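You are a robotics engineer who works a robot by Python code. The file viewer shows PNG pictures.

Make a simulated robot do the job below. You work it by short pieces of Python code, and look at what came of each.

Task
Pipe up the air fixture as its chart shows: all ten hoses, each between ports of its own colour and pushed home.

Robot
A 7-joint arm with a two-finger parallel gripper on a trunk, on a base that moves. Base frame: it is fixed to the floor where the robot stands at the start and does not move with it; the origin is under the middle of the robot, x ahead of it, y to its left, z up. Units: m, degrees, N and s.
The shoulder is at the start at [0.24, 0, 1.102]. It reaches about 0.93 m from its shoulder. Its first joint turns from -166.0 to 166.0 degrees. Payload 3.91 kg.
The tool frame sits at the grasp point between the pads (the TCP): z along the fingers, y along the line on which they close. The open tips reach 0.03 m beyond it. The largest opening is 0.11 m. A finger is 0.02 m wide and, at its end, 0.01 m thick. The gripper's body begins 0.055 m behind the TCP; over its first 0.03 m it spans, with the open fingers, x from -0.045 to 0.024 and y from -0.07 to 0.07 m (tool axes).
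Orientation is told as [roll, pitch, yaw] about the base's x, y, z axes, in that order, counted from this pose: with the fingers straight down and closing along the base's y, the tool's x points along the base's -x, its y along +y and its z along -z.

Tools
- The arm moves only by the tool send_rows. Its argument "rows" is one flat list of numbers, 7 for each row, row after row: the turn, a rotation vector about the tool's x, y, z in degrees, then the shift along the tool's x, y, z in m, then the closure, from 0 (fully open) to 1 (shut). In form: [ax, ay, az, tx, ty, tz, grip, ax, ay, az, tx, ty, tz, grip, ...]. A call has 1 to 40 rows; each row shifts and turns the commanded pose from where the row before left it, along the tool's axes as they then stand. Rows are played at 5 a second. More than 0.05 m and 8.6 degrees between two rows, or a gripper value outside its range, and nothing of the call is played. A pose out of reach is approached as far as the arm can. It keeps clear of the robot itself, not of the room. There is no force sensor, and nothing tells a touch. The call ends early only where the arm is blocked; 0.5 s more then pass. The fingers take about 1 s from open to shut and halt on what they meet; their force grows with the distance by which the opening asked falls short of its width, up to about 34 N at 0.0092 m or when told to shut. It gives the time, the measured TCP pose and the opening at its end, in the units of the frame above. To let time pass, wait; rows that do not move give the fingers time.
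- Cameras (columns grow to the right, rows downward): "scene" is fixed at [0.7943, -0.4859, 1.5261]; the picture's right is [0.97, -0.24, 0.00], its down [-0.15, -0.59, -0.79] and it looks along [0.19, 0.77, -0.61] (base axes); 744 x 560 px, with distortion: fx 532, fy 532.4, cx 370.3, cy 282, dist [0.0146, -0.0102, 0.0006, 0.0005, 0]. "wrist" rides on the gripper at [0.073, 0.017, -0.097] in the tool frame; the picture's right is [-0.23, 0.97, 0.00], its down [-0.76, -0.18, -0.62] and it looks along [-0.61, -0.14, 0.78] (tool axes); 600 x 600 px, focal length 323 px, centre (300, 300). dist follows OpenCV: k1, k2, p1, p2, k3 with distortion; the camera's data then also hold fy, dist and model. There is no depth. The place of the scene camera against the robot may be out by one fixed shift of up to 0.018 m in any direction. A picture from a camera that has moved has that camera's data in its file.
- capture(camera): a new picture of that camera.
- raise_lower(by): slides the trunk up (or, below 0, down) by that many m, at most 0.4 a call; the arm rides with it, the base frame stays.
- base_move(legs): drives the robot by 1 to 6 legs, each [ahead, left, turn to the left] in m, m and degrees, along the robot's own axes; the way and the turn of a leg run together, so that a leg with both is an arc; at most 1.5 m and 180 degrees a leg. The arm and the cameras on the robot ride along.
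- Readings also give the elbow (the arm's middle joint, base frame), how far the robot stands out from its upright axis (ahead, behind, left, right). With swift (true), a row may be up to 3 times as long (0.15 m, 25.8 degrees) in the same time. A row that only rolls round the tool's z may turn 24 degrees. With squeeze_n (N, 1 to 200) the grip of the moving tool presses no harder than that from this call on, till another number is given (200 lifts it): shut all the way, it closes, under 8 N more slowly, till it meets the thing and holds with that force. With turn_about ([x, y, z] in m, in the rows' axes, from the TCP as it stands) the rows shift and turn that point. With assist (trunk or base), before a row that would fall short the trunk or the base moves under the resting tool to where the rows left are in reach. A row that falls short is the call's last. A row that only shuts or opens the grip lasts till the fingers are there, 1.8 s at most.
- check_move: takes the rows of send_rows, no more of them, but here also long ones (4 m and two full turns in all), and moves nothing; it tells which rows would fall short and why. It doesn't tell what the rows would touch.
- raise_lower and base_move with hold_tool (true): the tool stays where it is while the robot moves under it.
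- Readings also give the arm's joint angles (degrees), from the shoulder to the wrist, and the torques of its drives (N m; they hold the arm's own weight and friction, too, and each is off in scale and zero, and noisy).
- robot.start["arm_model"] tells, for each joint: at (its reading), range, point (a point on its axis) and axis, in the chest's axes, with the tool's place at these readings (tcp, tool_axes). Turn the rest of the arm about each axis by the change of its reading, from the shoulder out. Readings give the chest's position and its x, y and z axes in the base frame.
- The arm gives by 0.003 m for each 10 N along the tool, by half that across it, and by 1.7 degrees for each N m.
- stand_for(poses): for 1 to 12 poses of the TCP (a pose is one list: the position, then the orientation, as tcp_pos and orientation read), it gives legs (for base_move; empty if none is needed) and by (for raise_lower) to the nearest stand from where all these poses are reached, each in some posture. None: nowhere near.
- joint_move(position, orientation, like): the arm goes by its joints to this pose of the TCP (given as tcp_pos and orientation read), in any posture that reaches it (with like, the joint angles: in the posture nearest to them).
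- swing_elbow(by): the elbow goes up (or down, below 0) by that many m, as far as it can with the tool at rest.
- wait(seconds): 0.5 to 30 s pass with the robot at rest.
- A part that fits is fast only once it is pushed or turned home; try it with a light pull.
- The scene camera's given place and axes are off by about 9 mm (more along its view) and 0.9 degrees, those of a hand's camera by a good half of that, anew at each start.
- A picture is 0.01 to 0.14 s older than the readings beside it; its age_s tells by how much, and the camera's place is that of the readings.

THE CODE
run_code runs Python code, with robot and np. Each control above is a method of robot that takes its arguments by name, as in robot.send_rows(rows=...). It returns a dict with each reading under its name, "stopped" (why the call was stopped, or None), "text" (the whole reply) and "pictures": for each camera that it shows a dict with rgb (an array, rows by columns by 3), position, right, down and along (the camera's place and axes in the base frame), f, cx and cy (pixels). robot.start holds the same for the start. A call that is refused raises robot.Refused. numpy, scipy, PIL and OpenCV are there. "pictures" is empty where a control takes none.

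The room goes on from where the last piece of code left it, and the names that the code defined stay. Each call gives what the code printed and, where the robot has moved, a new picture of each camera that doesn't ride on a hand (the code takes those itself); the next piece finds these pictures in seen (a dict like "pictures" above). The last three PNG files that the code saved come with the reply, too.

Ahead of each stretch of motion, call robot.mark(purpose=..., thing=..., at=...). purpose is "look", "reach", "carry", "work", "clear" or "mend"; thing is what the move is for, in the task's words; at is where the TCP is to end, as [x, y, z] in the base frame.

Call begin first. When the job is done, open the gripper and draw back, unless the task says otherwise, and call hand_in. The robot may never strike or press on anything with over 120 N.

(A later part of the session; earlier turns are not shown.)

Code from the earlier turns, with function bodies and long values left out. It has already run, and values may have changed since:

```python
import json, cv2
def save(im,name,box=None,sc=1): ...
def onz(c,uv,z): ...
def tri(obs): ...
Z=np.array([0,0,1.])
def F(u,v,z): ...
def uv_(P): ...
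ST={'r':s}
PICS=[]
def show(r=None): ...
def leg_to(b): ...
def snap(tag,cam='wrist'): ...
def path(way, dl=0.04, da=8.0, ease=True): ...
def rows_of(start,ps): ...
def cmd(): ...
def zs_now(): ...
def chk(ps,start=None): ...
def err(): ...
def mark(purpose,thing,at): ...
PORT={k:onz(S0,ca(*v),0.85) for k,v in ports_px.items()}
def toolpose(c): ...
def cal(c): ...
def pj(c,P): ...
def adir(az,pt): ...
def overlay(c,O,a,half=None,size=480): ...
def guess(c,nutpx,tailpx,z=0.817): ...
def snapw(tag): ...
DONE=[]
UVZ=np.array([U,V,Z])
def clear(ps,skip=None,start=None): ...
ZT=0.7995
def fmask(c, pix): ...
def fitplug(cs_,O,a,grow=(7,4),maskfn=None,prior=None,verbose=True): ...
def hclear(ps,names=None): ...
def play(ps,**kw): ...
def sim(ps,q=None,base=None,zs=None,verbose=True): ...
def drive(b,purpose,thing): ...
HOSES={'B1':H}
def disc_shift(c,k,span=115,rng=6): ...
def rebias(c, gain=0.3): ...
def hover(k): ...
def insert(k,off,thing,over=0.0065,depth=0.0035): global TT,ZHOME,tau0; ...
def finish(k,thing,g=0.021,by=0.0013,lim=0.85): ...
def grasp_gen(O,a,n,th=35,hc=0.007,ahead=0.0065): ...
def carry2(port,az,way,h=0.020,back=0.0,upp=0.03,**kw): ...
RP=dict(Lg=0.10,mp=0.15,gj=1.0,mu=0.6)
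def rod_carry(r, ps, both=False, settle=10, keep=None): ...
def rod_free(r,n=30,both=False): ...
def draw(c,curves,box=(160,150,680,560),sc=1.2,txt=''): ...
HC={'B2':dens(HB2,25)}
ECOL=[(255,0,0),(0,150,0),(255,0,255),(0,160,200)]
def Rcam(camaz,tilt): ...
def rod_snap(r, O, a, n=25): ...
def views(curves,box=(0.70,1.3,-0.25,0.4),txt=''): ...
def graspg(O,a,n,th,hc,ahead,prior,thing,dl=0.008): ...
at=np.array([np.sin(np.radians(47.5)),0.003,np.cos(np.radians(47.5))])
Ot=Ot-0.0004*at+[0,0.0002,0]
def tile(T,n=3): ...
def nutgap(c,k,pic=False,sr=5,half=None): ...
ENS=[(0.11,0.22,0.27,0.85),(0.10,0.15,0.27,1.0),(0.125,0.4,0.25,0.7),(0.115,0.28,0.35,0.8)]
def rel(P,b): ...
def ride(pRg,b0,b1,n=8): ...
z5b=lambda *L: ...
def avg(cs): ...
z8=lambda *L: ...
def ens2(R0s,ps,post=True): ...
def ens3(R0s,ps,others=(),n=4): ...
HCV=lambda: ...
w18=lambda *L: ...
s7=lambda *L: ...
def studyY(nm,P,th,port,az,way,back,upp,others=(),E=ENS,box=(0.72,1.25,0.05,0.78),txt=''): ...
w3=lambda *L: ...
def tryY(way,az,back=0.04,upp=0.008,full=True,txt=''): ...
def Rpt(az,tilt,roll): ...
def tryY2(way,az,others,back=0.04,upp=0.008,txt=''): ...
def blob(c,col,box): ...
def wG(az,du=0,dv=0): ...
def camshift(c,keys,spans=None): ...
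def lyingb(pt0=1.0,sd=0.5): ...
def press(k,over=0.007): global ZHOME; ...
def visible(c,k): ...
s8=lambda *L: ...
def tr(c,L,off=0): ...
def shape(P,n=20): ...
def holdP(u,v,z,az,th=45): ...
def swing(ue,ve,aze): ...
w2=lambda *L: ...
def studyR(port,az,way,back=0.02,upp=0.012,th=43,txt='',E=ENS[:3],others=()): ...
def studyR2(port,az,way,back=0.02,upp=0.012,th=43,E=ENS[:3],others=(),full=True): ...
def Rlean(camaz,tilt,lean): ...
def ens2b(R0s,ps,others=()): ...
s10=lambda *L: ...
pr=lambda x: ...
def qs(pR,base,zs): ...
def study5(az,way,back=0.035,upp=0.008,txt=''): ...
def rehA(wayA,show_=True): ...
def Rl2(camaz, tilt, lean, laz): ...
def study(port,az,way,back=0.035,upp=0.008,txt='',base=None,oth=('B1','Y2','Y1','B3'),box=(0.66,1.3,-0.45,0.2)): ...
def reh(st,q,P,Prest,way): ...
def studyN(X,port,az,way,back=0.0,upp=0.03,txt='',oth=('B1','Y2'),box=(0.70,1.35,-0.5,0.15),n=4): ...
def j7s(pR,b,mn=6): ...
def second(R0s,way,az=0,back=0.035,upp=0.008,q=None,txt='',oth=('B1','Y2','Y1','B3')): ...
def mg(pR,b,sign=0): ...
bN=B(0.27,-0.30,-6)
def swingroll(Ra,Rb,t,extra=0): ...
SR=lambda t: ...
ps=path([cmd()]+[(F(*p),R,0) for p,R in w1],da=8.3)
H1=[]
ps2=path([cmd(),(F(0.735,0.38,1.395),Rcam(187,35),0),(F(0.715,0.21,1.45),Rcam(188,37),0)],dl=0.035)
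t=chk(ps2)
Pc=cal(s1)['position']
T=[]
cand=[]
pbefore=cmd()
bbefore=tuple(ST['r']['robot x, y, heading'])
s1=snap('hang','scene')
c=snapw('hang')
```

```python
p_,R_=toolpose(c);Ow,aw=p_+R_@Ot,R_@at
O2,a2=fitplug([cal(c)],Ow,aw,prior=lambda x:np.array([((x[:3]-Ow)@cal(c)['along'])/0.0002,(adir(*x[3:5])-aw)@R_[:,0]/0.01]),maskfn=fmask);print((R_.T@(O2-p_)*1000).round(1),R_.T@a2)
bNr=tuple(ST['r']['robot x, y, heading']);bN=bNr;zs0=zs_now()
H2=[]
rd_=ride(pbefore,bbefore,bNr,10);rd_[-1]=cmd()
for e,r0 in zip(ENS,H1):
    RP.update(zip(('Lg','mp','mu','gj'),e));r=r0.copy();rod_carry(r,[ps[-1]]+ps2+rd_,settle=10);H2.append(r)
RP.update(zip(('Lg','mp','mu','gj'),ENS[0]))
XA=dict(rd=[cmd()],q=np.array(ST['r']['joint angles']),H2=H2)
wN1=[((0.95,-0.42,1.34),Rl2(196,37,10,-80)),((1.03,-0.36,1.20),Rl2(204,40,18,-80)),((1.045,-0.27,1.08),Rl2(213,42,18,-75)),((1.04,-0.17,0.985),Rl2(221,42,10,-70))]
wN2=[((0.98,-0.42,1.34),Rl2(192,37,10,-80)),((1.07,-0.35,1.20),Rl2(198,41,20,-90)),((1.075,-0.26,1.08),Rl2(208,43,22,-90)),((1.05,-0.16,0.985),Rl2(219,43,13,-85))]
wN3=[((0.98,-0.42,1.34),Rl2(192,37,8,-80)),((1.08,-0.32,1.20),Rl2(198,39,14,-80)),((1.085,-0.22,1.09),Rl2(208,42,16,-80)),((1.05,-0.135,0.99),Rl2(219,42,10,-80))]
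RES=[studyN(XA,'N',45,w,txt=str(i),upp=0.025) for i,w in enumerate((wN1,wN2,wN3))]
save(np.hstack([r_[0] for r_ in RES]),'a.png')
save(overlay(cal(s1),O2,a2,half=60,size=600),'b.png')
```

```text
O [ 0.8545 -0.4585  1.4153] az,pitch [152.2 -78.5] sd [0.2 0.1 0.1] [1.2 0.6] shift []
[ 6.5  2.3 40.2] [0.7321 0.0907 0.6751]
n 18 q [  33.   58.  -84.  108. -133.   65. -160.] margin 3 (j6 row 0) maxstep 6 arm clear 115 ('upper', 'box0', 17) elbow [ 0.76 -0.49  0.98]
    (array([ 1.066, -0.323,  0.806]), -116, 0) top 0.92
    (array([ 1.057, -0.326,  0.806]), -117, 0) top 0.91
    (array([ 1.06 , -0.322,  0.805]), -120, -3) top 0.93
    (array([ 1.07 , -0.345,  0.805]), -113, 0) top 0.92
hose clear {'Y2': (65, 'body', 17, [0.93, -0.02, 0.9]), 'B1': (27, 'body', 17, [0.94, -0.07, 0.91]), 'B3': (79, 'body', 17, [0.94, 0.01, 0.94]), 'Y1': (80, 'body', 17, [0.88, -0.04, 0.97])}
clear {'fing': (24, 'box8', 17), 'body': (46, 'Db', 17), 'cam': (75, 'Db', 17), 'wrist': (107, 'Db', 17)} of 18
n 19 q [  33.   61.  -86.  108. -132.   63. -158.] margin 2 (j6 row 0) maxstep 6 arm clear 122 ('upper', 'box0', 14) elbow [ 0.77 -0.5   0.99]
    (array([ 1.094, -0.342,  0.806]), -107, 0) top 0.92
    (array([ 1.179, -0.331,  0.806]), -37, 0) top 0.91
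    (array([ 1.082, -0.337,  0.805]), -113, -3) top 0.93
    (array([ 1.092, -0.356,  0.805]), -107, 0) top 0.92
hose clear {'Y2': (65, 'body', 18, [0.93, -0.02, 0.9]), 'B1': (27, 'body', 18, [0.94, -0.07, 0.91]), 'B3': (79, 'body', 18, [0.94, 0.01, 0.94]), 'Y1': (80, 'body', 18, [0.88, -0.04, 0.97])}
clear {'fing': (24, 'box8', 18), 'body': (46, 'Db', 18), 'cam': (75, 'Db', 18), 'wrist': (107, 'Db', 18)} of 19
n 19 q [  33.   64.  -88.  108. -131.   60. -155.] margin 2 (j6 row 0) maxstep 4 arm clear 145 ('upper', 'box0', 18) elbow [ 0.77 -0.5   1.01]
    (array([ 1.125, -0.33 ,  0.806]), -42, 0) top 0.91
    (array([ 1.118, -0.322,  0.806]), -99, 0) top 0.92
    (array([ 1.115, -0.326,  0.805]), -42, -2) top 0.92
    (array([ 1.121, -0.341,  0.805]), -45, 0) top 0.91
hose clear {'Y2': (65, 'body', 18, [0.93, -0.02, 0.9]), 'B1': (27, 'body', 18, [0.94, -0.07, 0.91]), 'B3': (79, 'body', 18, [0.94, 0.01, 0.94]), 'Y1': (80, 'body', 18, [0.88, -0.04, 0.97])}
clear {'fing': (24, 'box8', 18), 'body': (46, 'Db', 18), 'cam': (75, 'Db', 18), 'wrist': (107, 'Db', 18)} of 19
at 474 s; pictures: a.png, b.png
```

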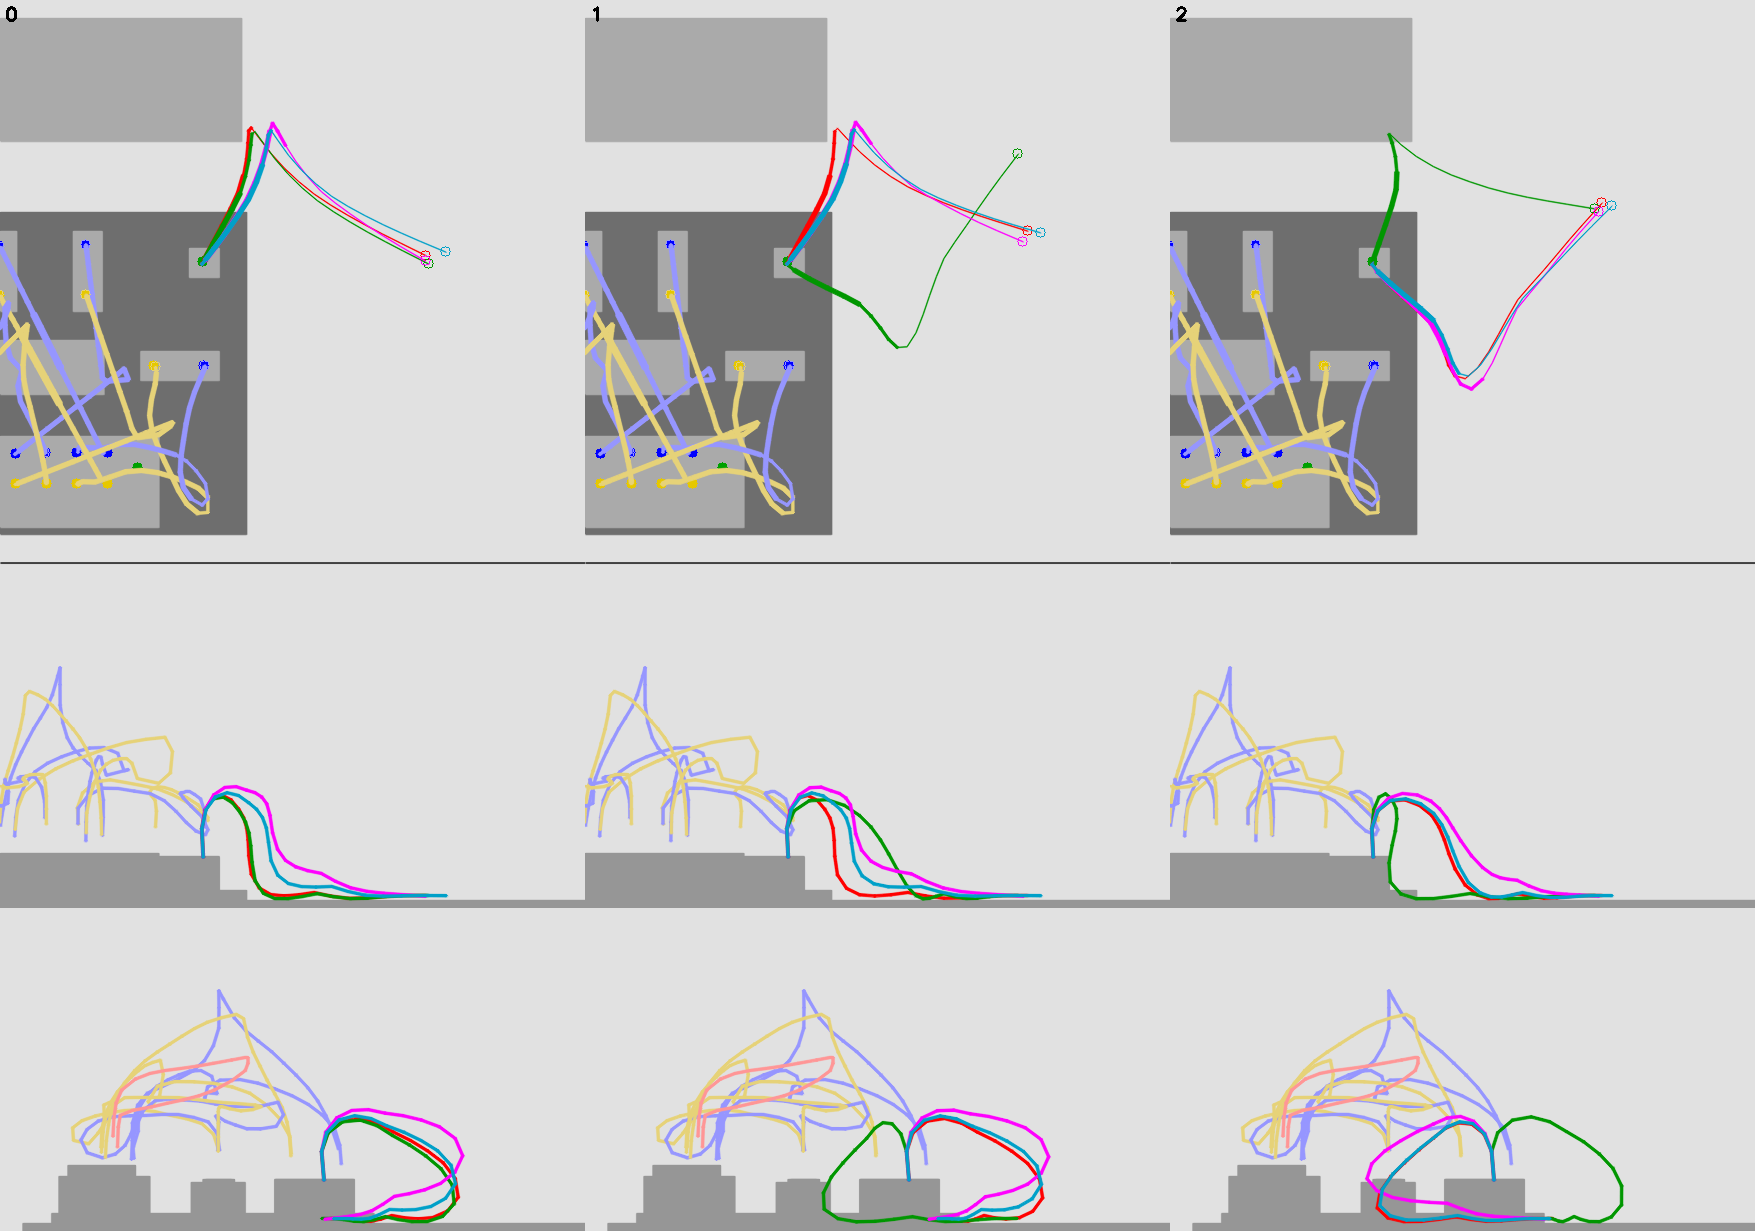

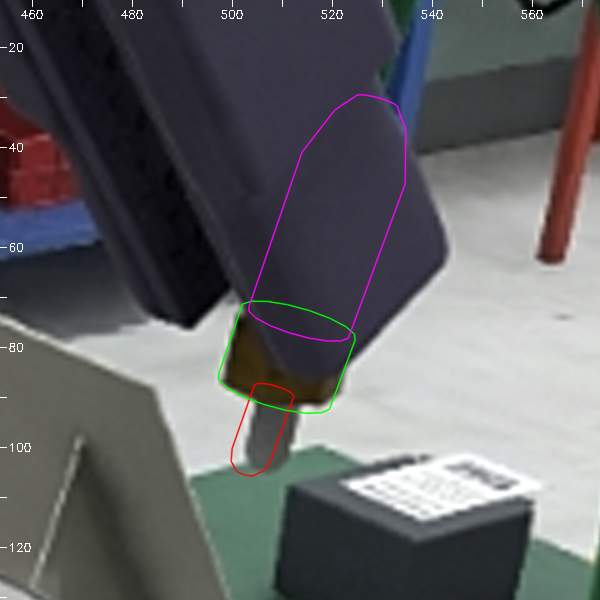

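```python
csh=[p_ for p_ in PICS if p_['tag']=='shut'][-1]
pS,RS=toolpose(csh)
save(np.hstack([overlay(cal(csh),pS+RS@Ot,RS@at,half=50,size=600),overlay(cal(c),Ow,aw,half=50,size=600),overlay(cal(s1),Ow,aw,half=50,size=600)]),'b.png')
```

```text
at 474 s; pictures: b.png
```

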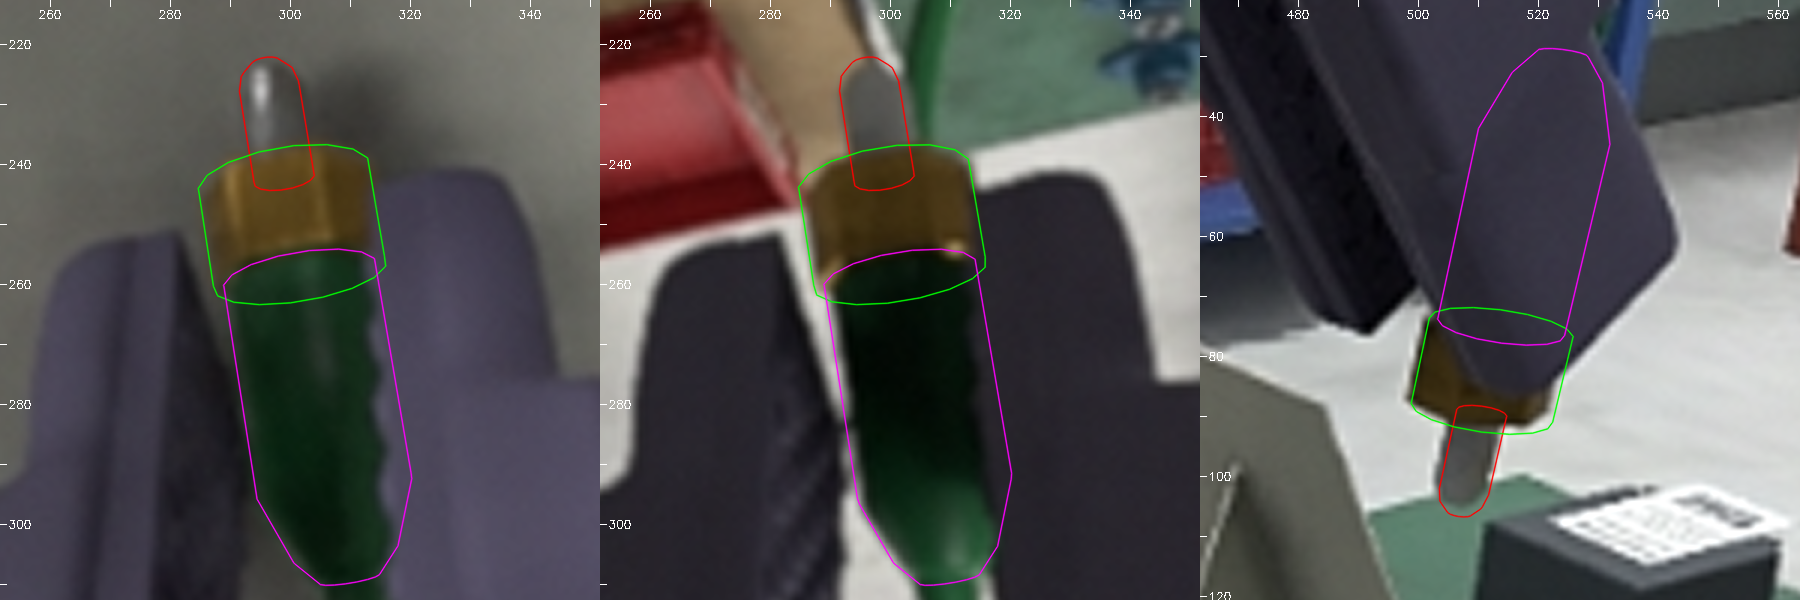

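```python
wN=[((0.95,-0.42,1.34),Rl2(196,37,9,-70)),((1.03,-0.36,1.20),Rl2(204,39,15,-70)),((1.045,-0.27,1.08),Rl2(213,41,15,-65)),((1.04,-0.17,0.985),Rl2(221,41,9,-60))]
I,oN,_,_=studyN(XA,'N',45,wN,upp=0.025)
ps=carry2('N',45,wN,upp=0.025,dl=0.04);sim(ps);clear(ps);hclear(ps,['B1','Y2','B3']);t=chk(ps);print(t)
if t.startswith('every'):
    mark('carry','green hose plug to nozzle',ps[-1][0]);play(ps);show();print(err());c,o=hover('N')
```

```text
n 18 q [  33.   60.  -85.  108. -133.   64. -159.] margin 2 (j6 row 0) maxstep 6 arm clear 120 ('upper', 'box0', 17) elbow [ 0.77 -0.49  0.99]
    (array([ 1.074, -0.321,  0.806]), -115, 0) top 0.92
    (array([ 1.056, -0.323,  0.806]), -118, 0) top 0.91
    (array([ 1.074, -0.32 ,  0.805]), -117, -3) top 0.93
    (array([ 1.083, -0.342,  0.805]), -110, 0) top 0.92
hose clear {'Y2': (65, 'body', 17, [0.93, -0.02, 0.9]), 'B1': (27, 'body', 17, [0.94, -0.07, 0.91]), 'B3': (79, 'body', 17, [0.94, 0.01, 0.94]), 'Y1': (80, 'body', 17, [0.88, -0.04, 0.97])}
clear {'fing': (24, 'box8', 17), 'body': (46, 'Db', 17), 'cam': (75, 'Db', 17), 'wrist': (107, 'Db', 17)} of 18
n 20 q [  33.   60.  -85.  108. -133.   64. -159.] margin 2 (j6 row 0) maxstep 6 arm clear 120 ('upper', 'box0', 19) elbow [ 0.77 -0.49  0.99]
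clear {'fing': (24, 'box8', 19), 'body': (46, 'Db', 19), 'cam': (75, 'Db', 19), 'wrist': (107, 'Db', 19)} of 20
hose clear {'Y2': (65, 'body', 19, [0.93, -0.02, 0.9]), 'B1': (27, 'body', 19, [0.94, -0.07, 0.91]), 'B3': (79, 'body', 19, [0.94, 0.01, 0.94])}
every row is in reach
t 479.0 uvz [ 1.0437 -0.0917  0.9013] ori [-0.4, -42.3, 61.2] gap 0.0124 q [33.2, 66.8, -90.8, 108.9, -131.0, 58.4, -152.1] elbow [ 0.785  -0.5095  1.0223] base [0.336, -0.215, 10.3] chest z 1.1661 stopped None
(array([-0.1733, -1.1225, -0.7193]), array([ 0.3397, -0.272 ,  0.1905]))
port N shift px [ 1.9 -0.3] contrast 15 est-map [-0.6  0.7  0. ]
tip-port [ 1.  -1.6  9.7] tilt [0.1 0.1]
at 479 s; pictures: scene, a.png
```

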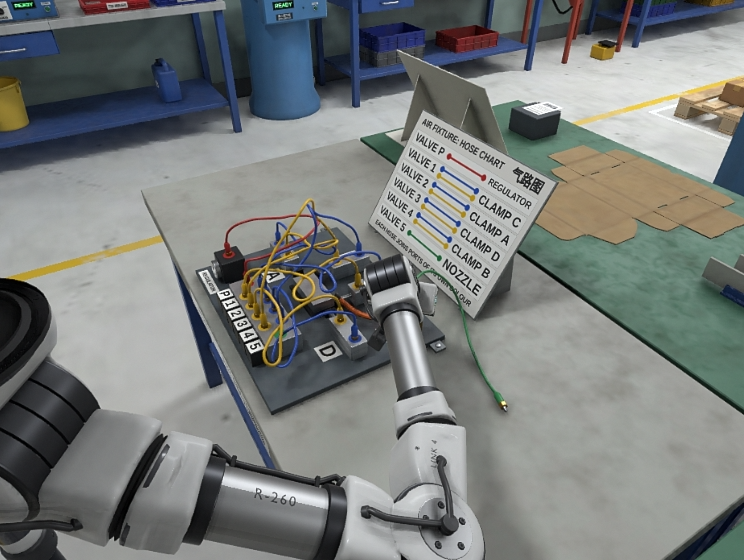

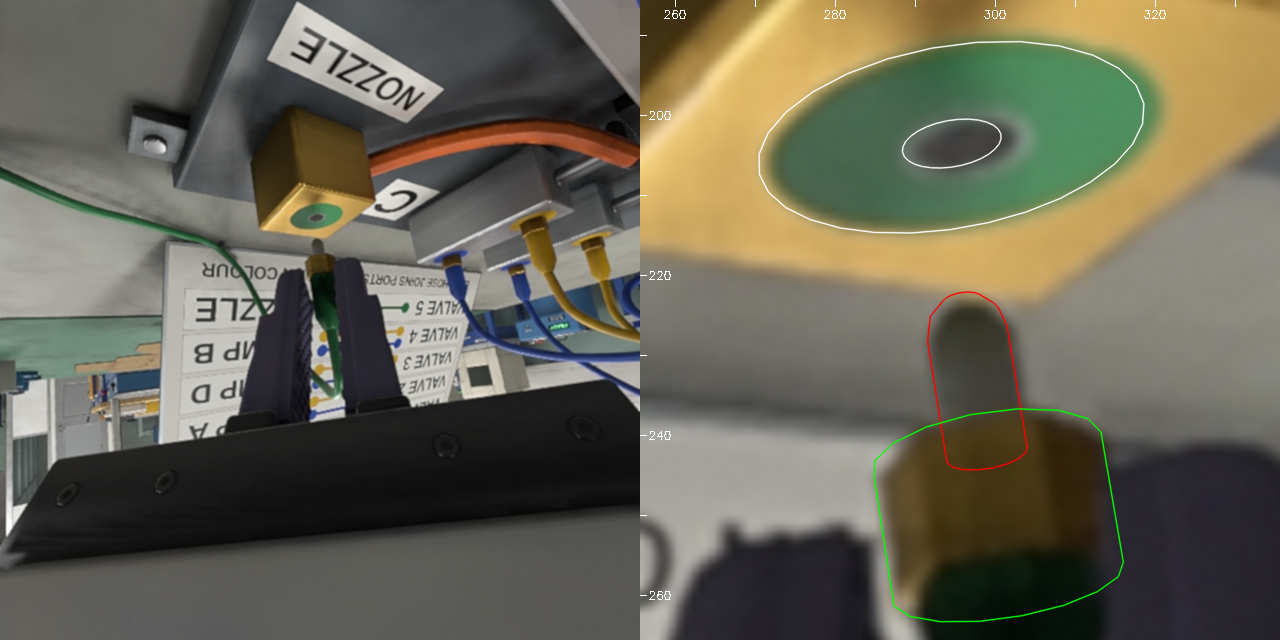

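```python
x=camshift(c,['N','Cb','Cy'],{'Cb':100,'Cy':100})
cc=cal(c);sh,v=disc_shift(c,'N',180,8);Pz=onz(cc,pj(cc,PORT['N'])+sh,PORT['N'][2]);print('on plane',(uv_(Pz-PORT['N'])*1000).round(2))
```

```text
N [ 1.9 -0.3] 15
Cb [ 0.9 -0.3] 27
Cy [ 1.2 -0.3] 42
world shift mm [-0.33  0.9  -0.16] res [-0.  -0.   0.1  0.  -0.1  0. ]
on plane [-0.55  0.74  0.  ]
at 479 s; pictures: none, as the robot has not moved
```

```python
ok=insert('N',o+0.0003*Z,'green hose plug at nozzle',over=0.007);print(ok,nutgap(PICS[-1],'N'))
```

```text
enter err [ 0.9 -2.3  0.7] force [1.1 0.7 0.9] seat 8.1 edges [-0.6, 1.7] GAP 7.55 fingers 0.0124
press err [-0.2 -1.6  7.4] force [ 1.8  0.9 11.5] seat -0.2 edges [-0.5, -0.4] GAP 0.25 fingers 0.0124
True (np.float64(-0.05), 19, 0.4)
at 482 s; pictures: scene, a.png
```

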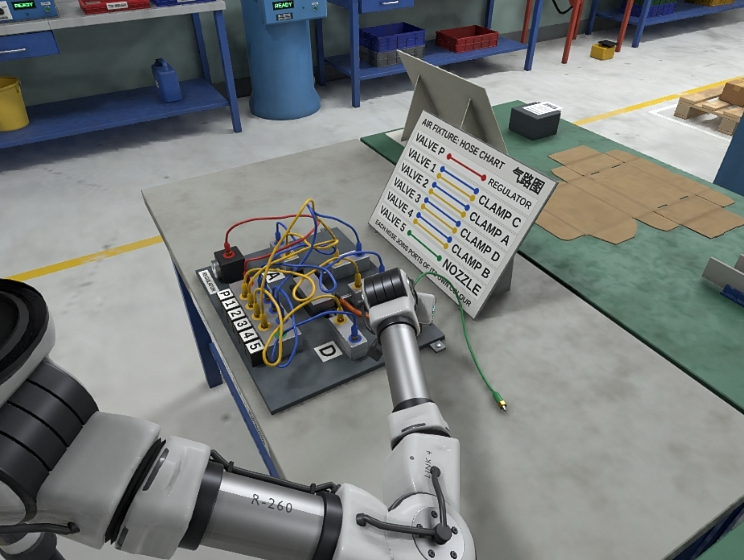

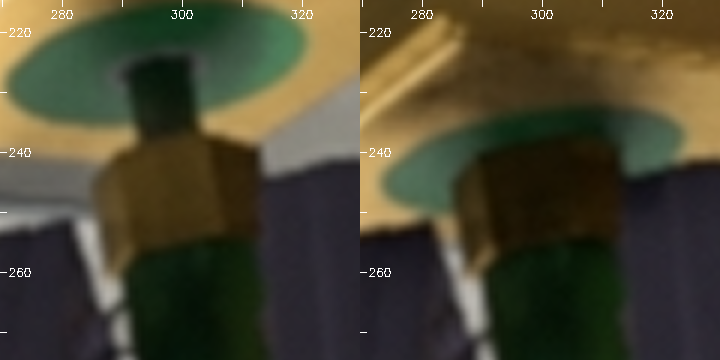

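```python
ok=finish('N','green hose plug at nozzle',g=0.022,by=0.002);print(ok,[nutgap(p_,'N') for p_ in PICS[-2:]],DONE)
```

```text
pull err [ 0.3 -1.3 -0.9] force [ 2.5  1.7 -1.2] seat -0.1 edges [-0.4, -0.4] GAP 0.3 fingers 0.0124
open err [ 1.5  0.3 -0.5] force [ 1.4  1.2 -1.3] seat 0.1 edges [-0.6, -0.1] GAP 0.45 fingers 0.0226
True [(np.float64(-0.1), 20, 0.38), (np.float64(0.0), 20, 0.39)] ['Db', '3b', '4b', 'Bb', 'Dy', '3y', 'Cb', '1b', 'Cy', '1y', 'By', '4y', 'Ab', '2b', 'Ay', '2y', 'P', 'R', 'N']
at 483 s; pictures: scene, a.png
```

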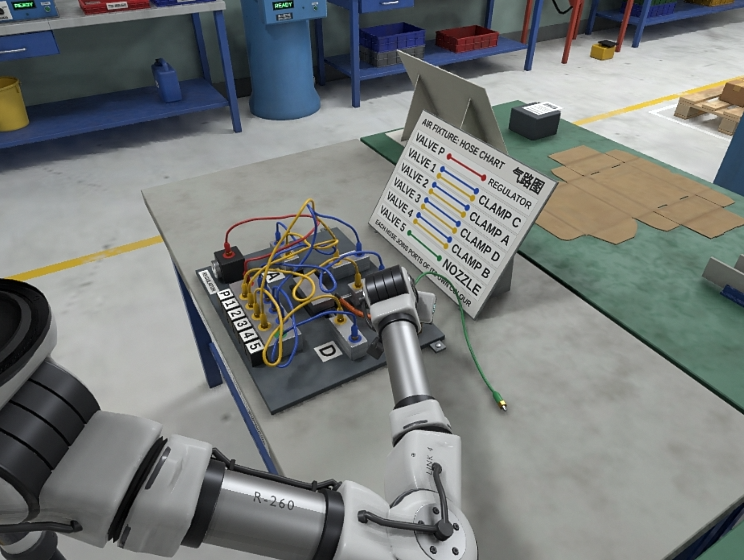

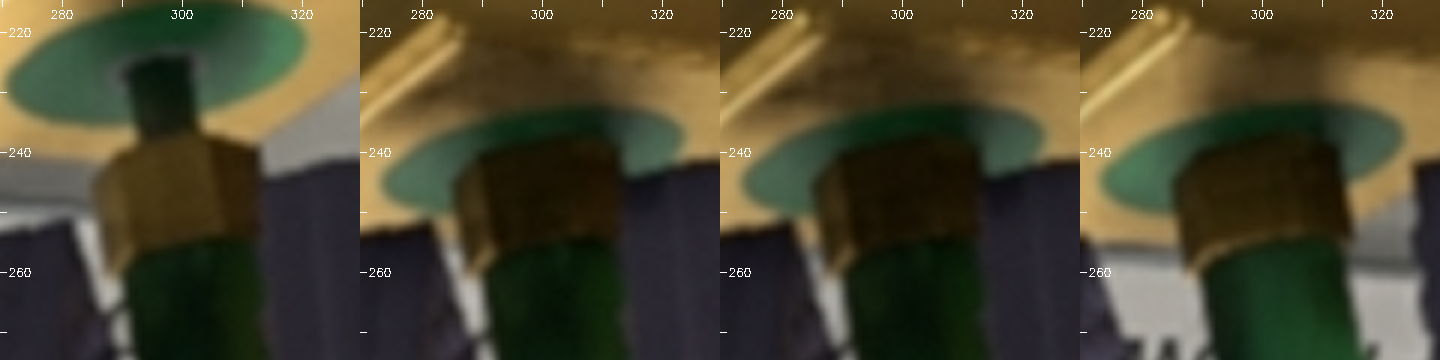

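```python
s2=snap('free','scene');c2=snapw('free');cs2=cal(s2)
O,a=fitplug([cs2],*guess(cs2,(503,405),(496,392),ZT+0.0066),prior=lyingb(1.0,0.5));Og,ag=O,a
cs=[(r.nodes(),c_) for r,c_ in zip(oN,ECOL)]
save(np.hstack([draw(s2,cs,box=(340,230,560,450),sc=4),overlay(cs2,O,a,half=22,size=880)]),'a.png')
for th in (35,42,48): 
    pg_,Rg_,_=grasp_gen(O,a,Z,th,0.006,0.006);print(th,qs((pg_,Rg_),bN,zs0))
save(c2['rgb'],'b.png',None,1.5)
```

```text
O [ 1.1017 -0.3043  0.8068] az,pitch [-100.8    1. ] sd [0.4 0.3 0.1] [0.9 0.5] shift []
35 (9, array([ -15.,   82., -137.,   29.,  -89.,  103.,  138.]))
42 (14, array([  -9.,   86., -133.,   40.,  -89.,   99.,  142.]))
48 (18, array([  -4.,   88., -128.,   47.,  -90.,   96.,  145.]))
at 483 s; pictures: a.png, b.png
```

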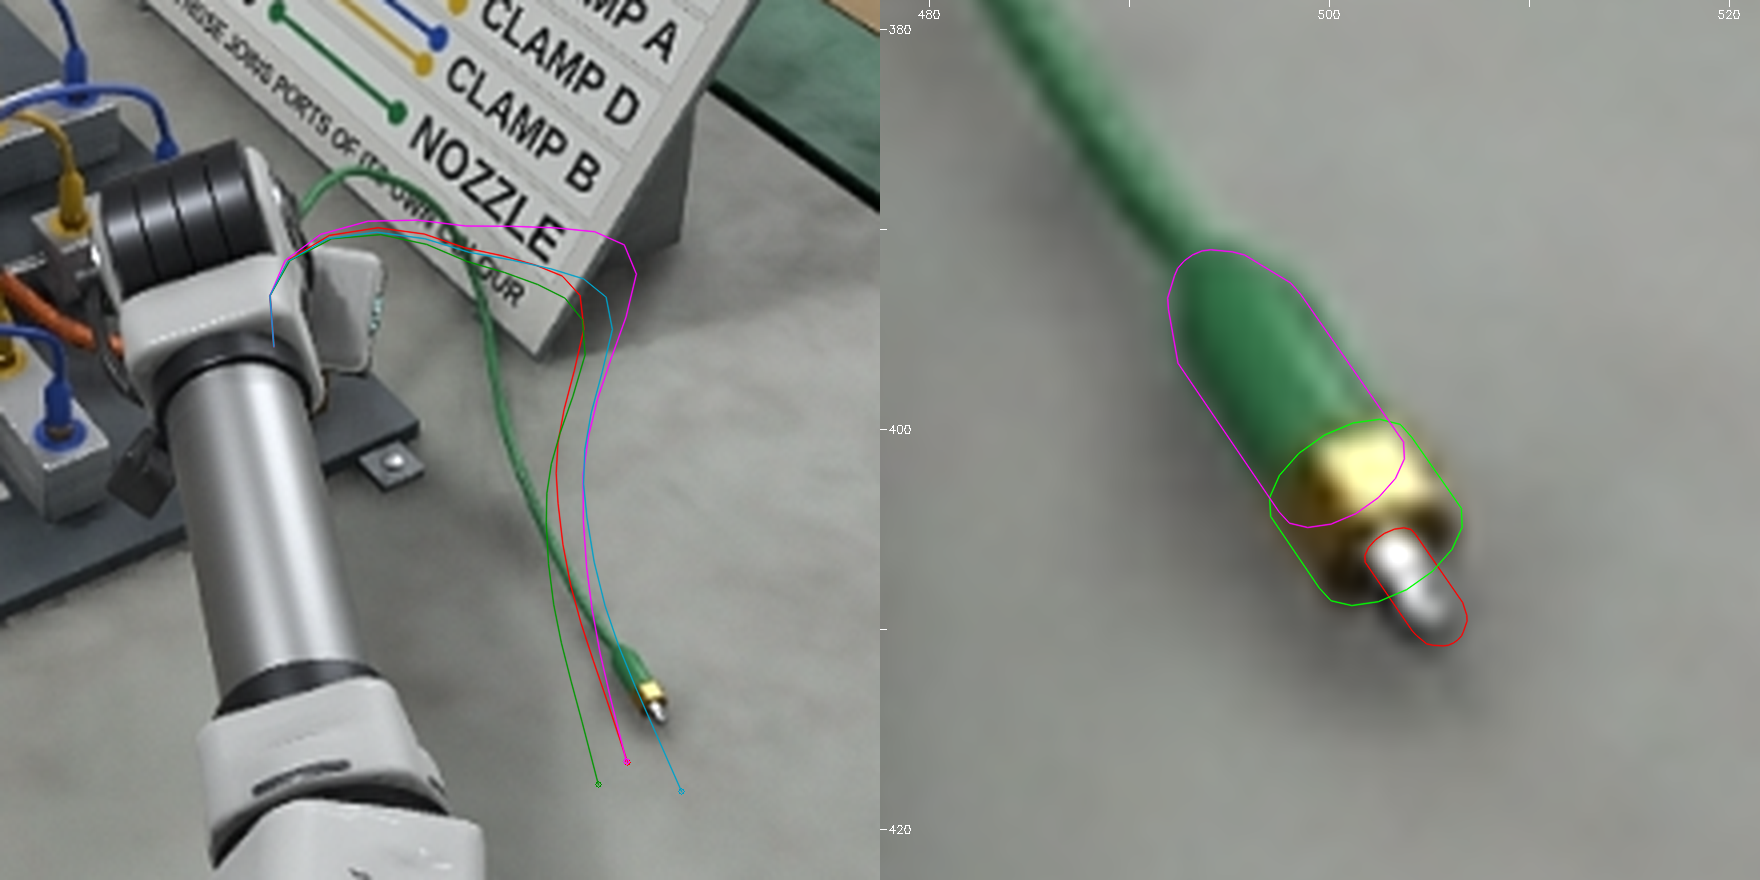

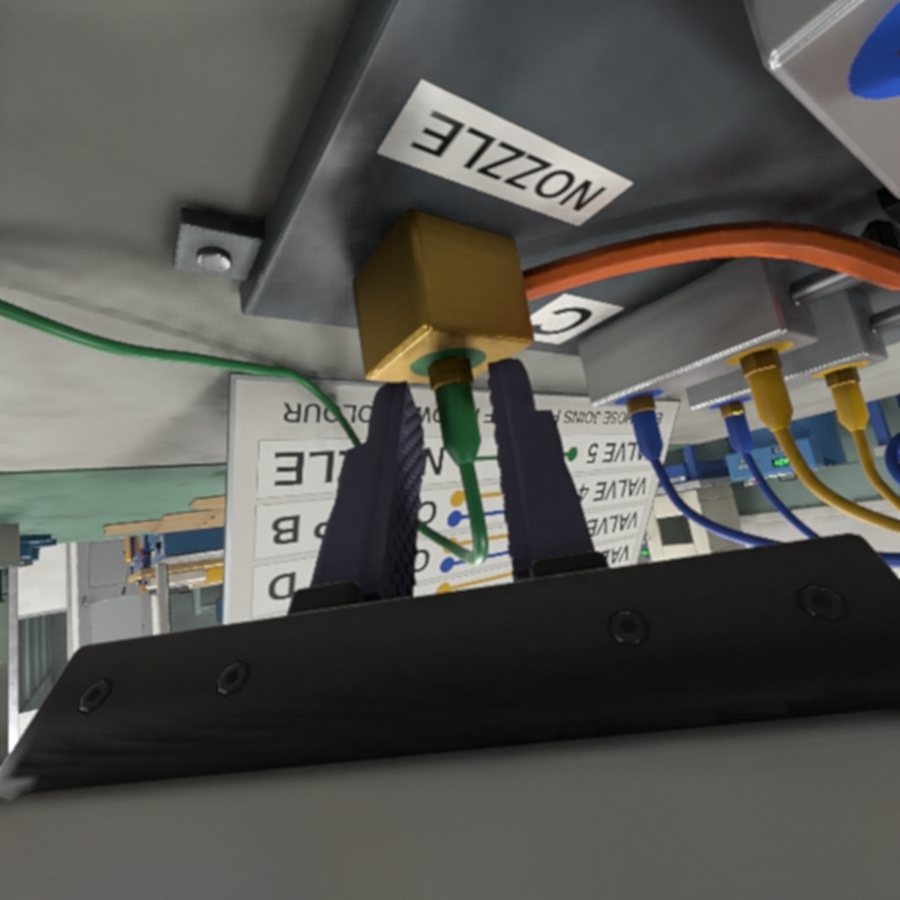

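```python
cw=cal(c2)
sp=np.array([(300,215),(325,182),(360,169),(400,178),(440,210),(470,255),(485,320),(497,390),(520,470),(555,550),(610,640)])/4+[340,230]
wp=np.array([(467,465),(478,520),(481,555),(465,558),(420,522),(360,445),(318,395),(295,375),(220,365),(100,340),(0,308)])/1.5
def dd(P,n=200):
    s=np.r_[0,np.cumsum(np.linalg.norm(np.diff(P,axis=0),axis=1))];t=np.linspace(0,s[-1],n);return np.c_[[np.interp(t,s,P[:,k]) for k in range(P.shape[1])]].T
W=dd(wp)
for u in sp:
    best=sorted([(np.abs(tri([(cs2,u),(cw,w)])[1]).sum(),j) for j,w in enumerate(W)])[:1]
    j=best[0][1];print(u.round(),W[j].round(),round(best[0][0],1),uv_(tri([(cs2,u),(cw,W[j])])[0]).round(3))
```

```text
[415. 284.] [313. 371.] 0.1 [ 1.08  -0.063  0.909]
[421. 276.] [316. 334.] 0.2 [ 1.121 -0.024  0.887]
[430. 272.] [293. 359.] 0.6 [ 1.131 -0.039  0.902]
[440. 274.] [273. 339.] 0.6 [ 1.157 -0.037  0.885]
[450. 282.] [251. 311.] 0.6 [ 1.182 -0.04   0.858]
[458. 294.] [229. 283.] 0.9 [ 1.196 -0.051  0.83 ]
[461. 310.] [200. 253.] 0.0 [ 1.191 -0.075  0.806]
[464. 328.] [139. 242.] 0.5 [ 1.158 -0.125  0.814]
[470. 348.] [ 36. 217.] 0.2 [ 1.133 -0.174  0.815]
[479. 368.] [  0. 205.] 55.0 [ 1.139 -0.196  0.797]
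[492. 390.] [  0. 205.] 135.6 [ 1.161 -0.214  0.77 ]
at 483 s; pictures: none, as the robot has not moved
```

```python
GC=np.array([(1.0593,-0.0755,0.848),(1.059,-0.0755,0.881),(1.066,-0.072,0.90),(1.08,-0.063,0.909),(1.105,-0.05,0.91),(1.131,-0.039,0.902),(1.157,-0.037,0.885),(1.182,-0.04,0.858),(1.196,-0.051,0.83),(1.191,-0.075,0.808),(1.158,-0.125,0.812),(1.133,-0.174,0.810),(1.115,-0.23,0.806),(1.1077,-0.273,0.806),(1.1017,-0.3043,0.8068)])
print(np.linalg.norm(np.diff(GC,axis=0),axis=1).sum())
HOSES['G']=GC[:10]@UVZ
p0,R0c,g0=cmd();zt=R0c[:,2]
pg,Rg,_=grasp_gen(Og,ag,Z,44,0.006,0.006);pre=(pg+0.02*Z,Rg,0.022)
ro=swingroll(R0c,Rg,0.5)[1];print(ro);ex=0 if ro>150 else 1
SR=lambda t:swingroll(R0c,Rg,t,ex)[0]
ps=path([cmd(),(p0-0.02*zt,R0c,g0),(p0-0.045*zt+0.002*Z,R0c,g0),(F(1.012,-0.15,0.95),SR(0.1),0.022),(F(1.025,-0.20,0.965),SR(0.36),0.022),(F(1.065,-0.245,0.945),SR(0.66),0.022),(F(1.10,-0.265,0.895),SR(0.91),0.022),pre],da=8.3)
print(len(ps));sim(ps);clear(ps);clear(ps[3:]);hclear(ps,['G','B1','Y2','B3']);hclear(ps[3:],['G','B1','Y2','B3']);print(chk(ps));print(robot.check_move(rows=rows_of(cmd(),ps[:10]+ps[10:-1:2]+[ps[-1]]))['text'])
```

```text
0.5137176534301952
-46.62103545629206
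42
n 42 q [   0.   76.  -95.   46. -126.  114.  139.] margin 0 (j6 row 27) maxstep 8 arm clear 90 ('fore', 'N', 41) elbow [ 0.85 -0.33  1.08]
clear {'fing': (5, 'N', 0), 'body': (41, 'Db', 0), 'cam': (82, 'Db', 0), 'wrist': (76, 'N', 41)} of 42
clear {'fing': (19, 'box0', 38), 'body': (54, 'box0', 38), 'cam': (133, 'Db', 0), 'wrist': (76, 'N', 38)} of 39
hose clear {'Y2': (66, 'body', 0, [0.93, -0.02, 0.91]), 'B1': (21, 'body', 0, [0.94, -0.07, 0.91]), 'B3': (80, 'body', 0, [0.94, 0.01, 0.94]), 'G': (12, 'fing', 0, [1.06, -0.08, 0.88])}
hose clear {'Y2': (115, 'body', 0, [0.92, -0.02, 0.91]), 'B1': (77, 'fing', 0, [0.94, -0.08, 0.9]), 'B3': (124, 'body', 0, [0.93, 0.01, 0.95]), 'G': (51, 'wrist', 38, [1.11, -0.05, 0.91])}
every row is in reach
every row is in reach
at 483 s; pictures: scene
```

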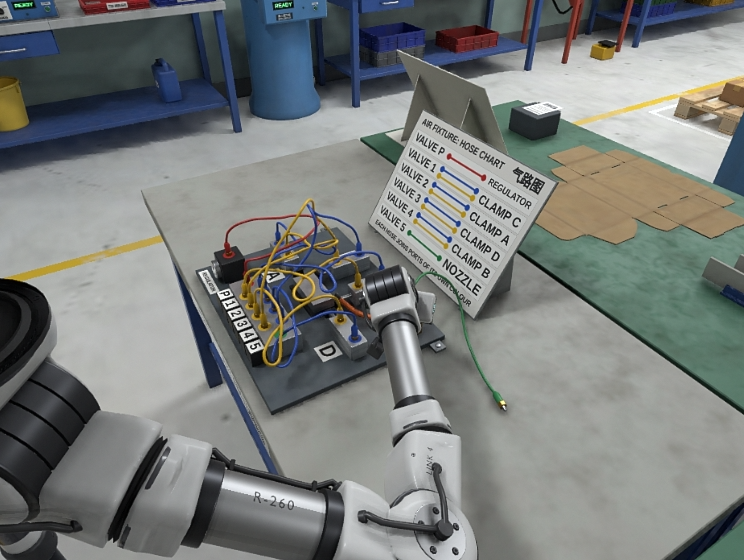

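```python
mark('clear','green hose plug at nozzle',ps[2][0]);play(ps[:3]);cN=snapw('afterN')
mark('reach','free plug of green hose',pre[0]);play(ps[3:]);show();print(err())
c=snapw('pre');print(rebias(c))
print('gaps from retreat',{k:nutgap(cN,k) for k in ('N','Cb','Cy')})
O,a=fitplug([cal(c)],Og,ag,prior=lyingb(1.0,0.5),maskfn=fmask)
save(np.hstack([cN['rgb'],c['rgb'],overlay(cal(c),O,a,half=60,size=600)]),'a.png')
```

```text
t 493.4 uvz [ 1.1074 -0.2714  0.8472] ori [-0.1, 47.0, 95.5] gap 0.0226 q [-1.8, 83.7, -114.6, 47.2, -105.0, 106.3, 144.3] elbow [ 0.8639 -0.3205  1.1138] base [0.336, -0.215, 10.3] chest z 1.1699 stopped None
(array([-0.668 , -0.7485, -0.4066]), array([ 0.1001,  0.0067, -0.0001]))
[-0.0702 -0.6661 -0.3077]
gaps from retreat {'N': (np.float64(0.5), 31, 0.72), 'Cb': (np.float64(0.8), 21, 0.59), 'Cy': (np.float64(0.2), 23, 0.88)}
O [ 1.1006 -0.3049  0.8067] az,pitch [-102.8    1.2] sd [0.1 0.1 0.1] [0.2 0.5] shift []
at 493 s; pictures: scene, a.png
```

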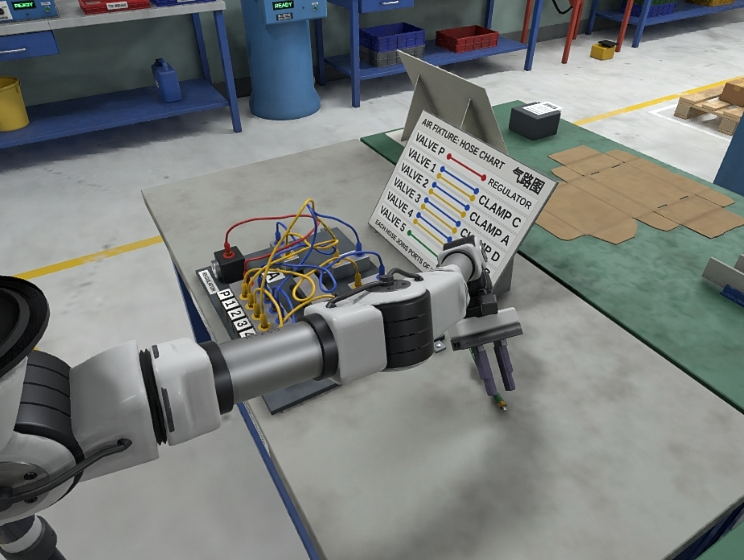

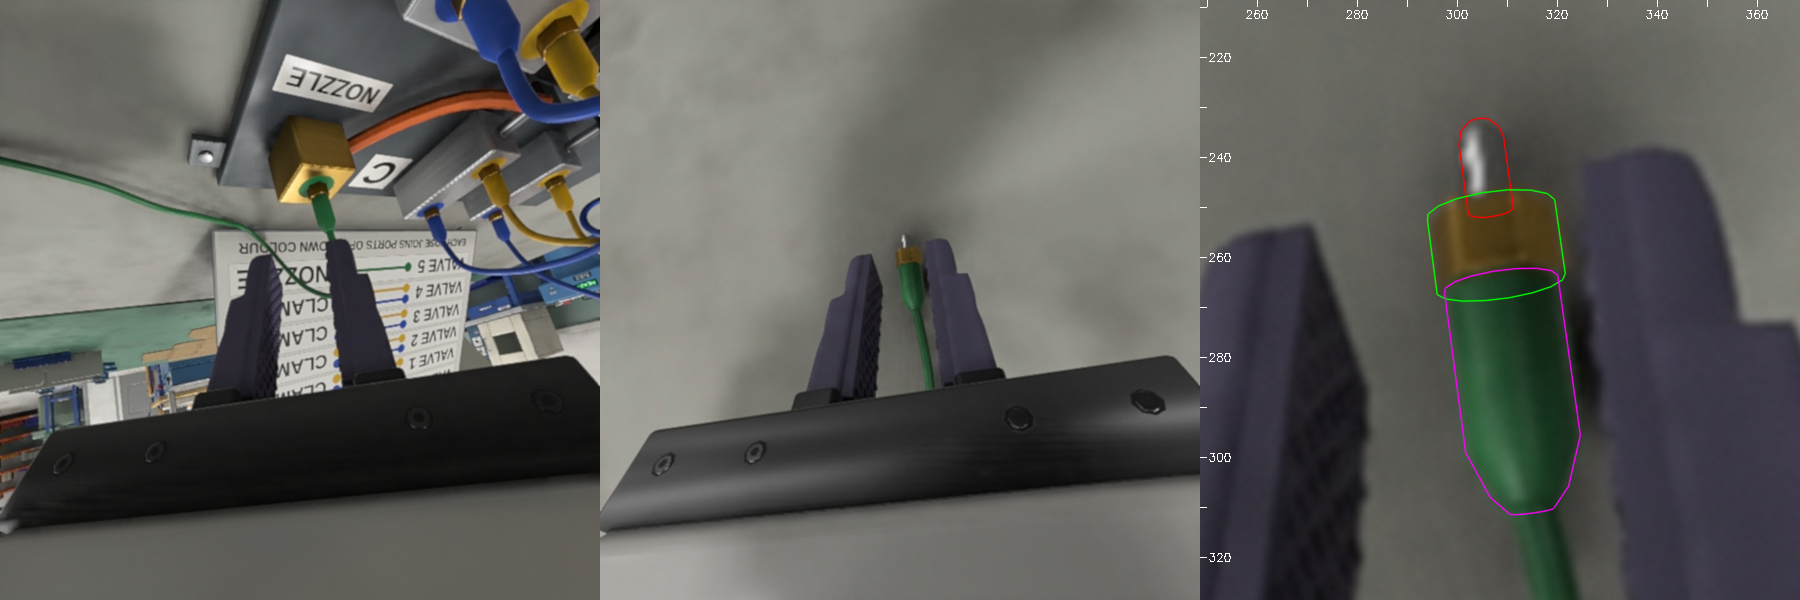

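```python
c=graspg(O,a,Z,44,0.006,0.006,lyingb(1.0,0.5),'free plug of green hose')
```

```text
clear {'fing': (-1, 'box0', 0), 'body': (34, 'box0', 0), 'cam': (142, 'box0', 0), 'wrist': (63, 'chart', 0)} of 1
t 495.2 uvz [ 1.1068 -0.2702  0.8277] ori [0.0, 47.1, 93.5] gap 0.0124 q [-4.3, 81.1, -114.9, 41.4, -104.9, 105.5, 143.8] elbow [ 0.861  -0.3074  1.101 ] base [0.336, -0.215, 10.3] chest z 1.17 stopped None
(array([-1.4614,  1.2572,  0.3125]), array([ 0.0219, -0.1221, -0.0203]))
O [ 1.0999 -0.3046  0.8067] az,pitch [-102.1    1.4] sd [0.1 0.1 0.1] [0.2 0.5] shift []
in hand [ 7.9 -0.1 40.1] [ 0.698  -0.0125  0.716 ] theta 44.3
at 495 s; pictures: scene, b.png
```

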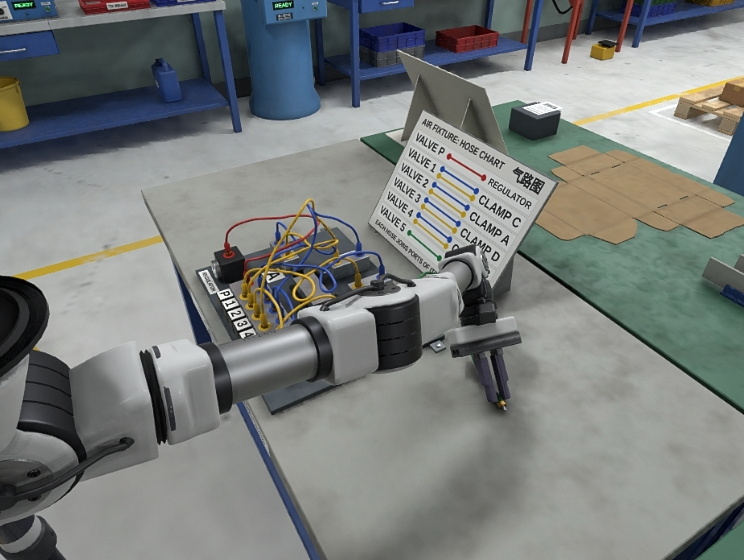

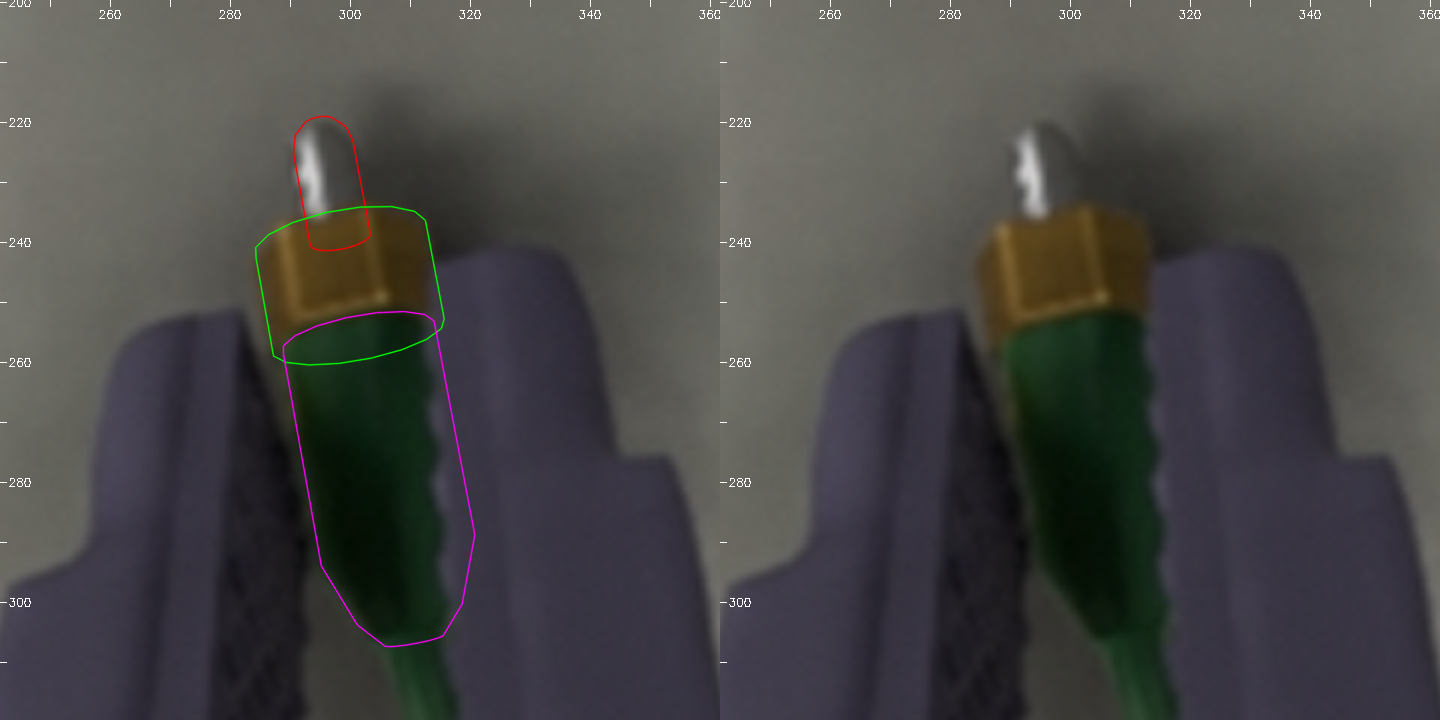

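```python
p_,R_=cmd()[:2];Ow,aw=p_+R_@Ot,R_@at
R0s=[]
for e,r0 in zip(ENS,oN):
    RP.update(zip(('Lg','mp','mu','gj'),e));r=rod_snap(r0,Ow,aw);R0s.append(r)
RP.update(zip(('Lg','mp','mu','gj'),ENS[0]))
def second2(way,az=0,back=0.035,upp=0.008,txt='',oth=('B1','Y2','Y1','B3'),**kw):
    ps=carry2('5',az,way,back=back,upp=upp,**kw);sim(ps);out=[];KK=[];h=(ps[-1][0]-0.02*Z,ps[-1][1],0)
    for e,r0 in zip(ENS,R0s):
        RP.update(zip(('Lg','mp','mu','gj'),e));r=r0.copy();r.done=[k for k in DONE if k!='N'];r.others=[HC[k] for k in oth];k_=[]
        rod_carry(r,[cmd()]+ps+[h],both=True,settle=8,keep=k_);rod_free(r,15,both=True);out.append(r);K=np.array(k_);KK.append(K);print('   Fend',r.Fend.round(2),'top',r.nodes()[:,2].max().round(2))
    RP.update(zip(('Lg','mp','mu','gj'),ENS[0]));hclear(ps,['B1','Y2','B3','Y1','Y3','B2']);hclear(ps[:-3],['B1','Y2','B3','Y1','Y3','B2']);clear(ps[2:]);print('max span',max(np.linalg.norm(p[0]-PORT['N']) for p in ps).round(3))
    return views(HCV()+[(r.nodes(),c_) for r,c_ in zip(out,ECOL)],box=(0.65,1.3,-0.4,0.2),txt=txt),out,ps,KK
wU=[((1.10,-0.26,0.90),Rcam(-92,-44)),((1.08,-0.23,1.0),Rcam(-45,-35)),((1.03,-0.19,1.09),Rcam(22,-20)),((0.95,-0.15,1.13),Rcam(92,0)),((0.85,-0.09,1.11),Rcam(146,22)),((0.778,-0.025,1.03),Rcam(173,37)),((0.76,-0.005,0.96),Rcam(180,43))]
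I1,o1,p1,K1=second2(wU,txt='U',da=8.3)
K=K1[0];I2=views(HCV()+[(P,tuple(int(x) for x in cv2.applyColorMap(np.uint8([[255*i/12]]),cv2.COLORMAP_JET)[0,0])) for i,P in enumerate(K[np.linspace(0,len(K)-1,13).astype(int)])],box=(0.65,1.3,-0.4,0.2))
save(np.hstack([I1,I2]),'a.png');print(len(p1));print(chk(p1))
```

```text
n 41 q [ -13.  104. -118.  128. -127.   92.  -39.] margin 8 (j6 row 1) maxstep 12 arm clear 89 ('fore', 'N', 0) elbow [ 0.85 -0.25  1.24]
   Fend [-0.16  0.04  4.05] top 0.93
   Fend [-0.29  0.09  4.22] top 0.94
   Fend [-0.08  0.04  3.88] top 0.96
   Fend [-0.13  0.05  3.95] top 0.93
hose clear {'B2': (25, 'fing', 40, [0.85, 0.04, 0.89]), 'Y2': (13, 'fing', 40, [0.82, -0.03, 0.92]), 'B1': (25, 'fing', 40, [0.82, -0.05, 0.92]), 'B3': (90, 'body', 40, [0.86, 0.11, 0.94]), 'Y1': (48, 'fing', 40, [0.86, -0.02, 0.93]), 'Y3': (19, 'fing', 40, [0.82, 0.04, 0.91])}
hose clear {'B2': (75, 'fing', 37, [0.85, 0.04, 0.93]), 'Y2': (44, 'fing', 37, [0.82, 0.02, 0.93]), 'B1': (56, 'fing', 37, [0.81, -0.05, 0.91]), 'B3': (122, 'fing', 37, [0.88, 0.08, 0.96]), 'Y1': (67, 'fing', 36, [0.86, 0.02, 0.97]), 'Y3': (56, 'fing', 37, [0.83, 0.04, 0.93])}
clear {'fing': (11, '4y', 38), 'body': (69, '3y', 38), 'cam': (94, 'box2', 38), 'wrist': (116, 'N', 0)} of 39
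max span 0.34
41
every row is in reach
at 495 s; pictures: scene, a.png
```

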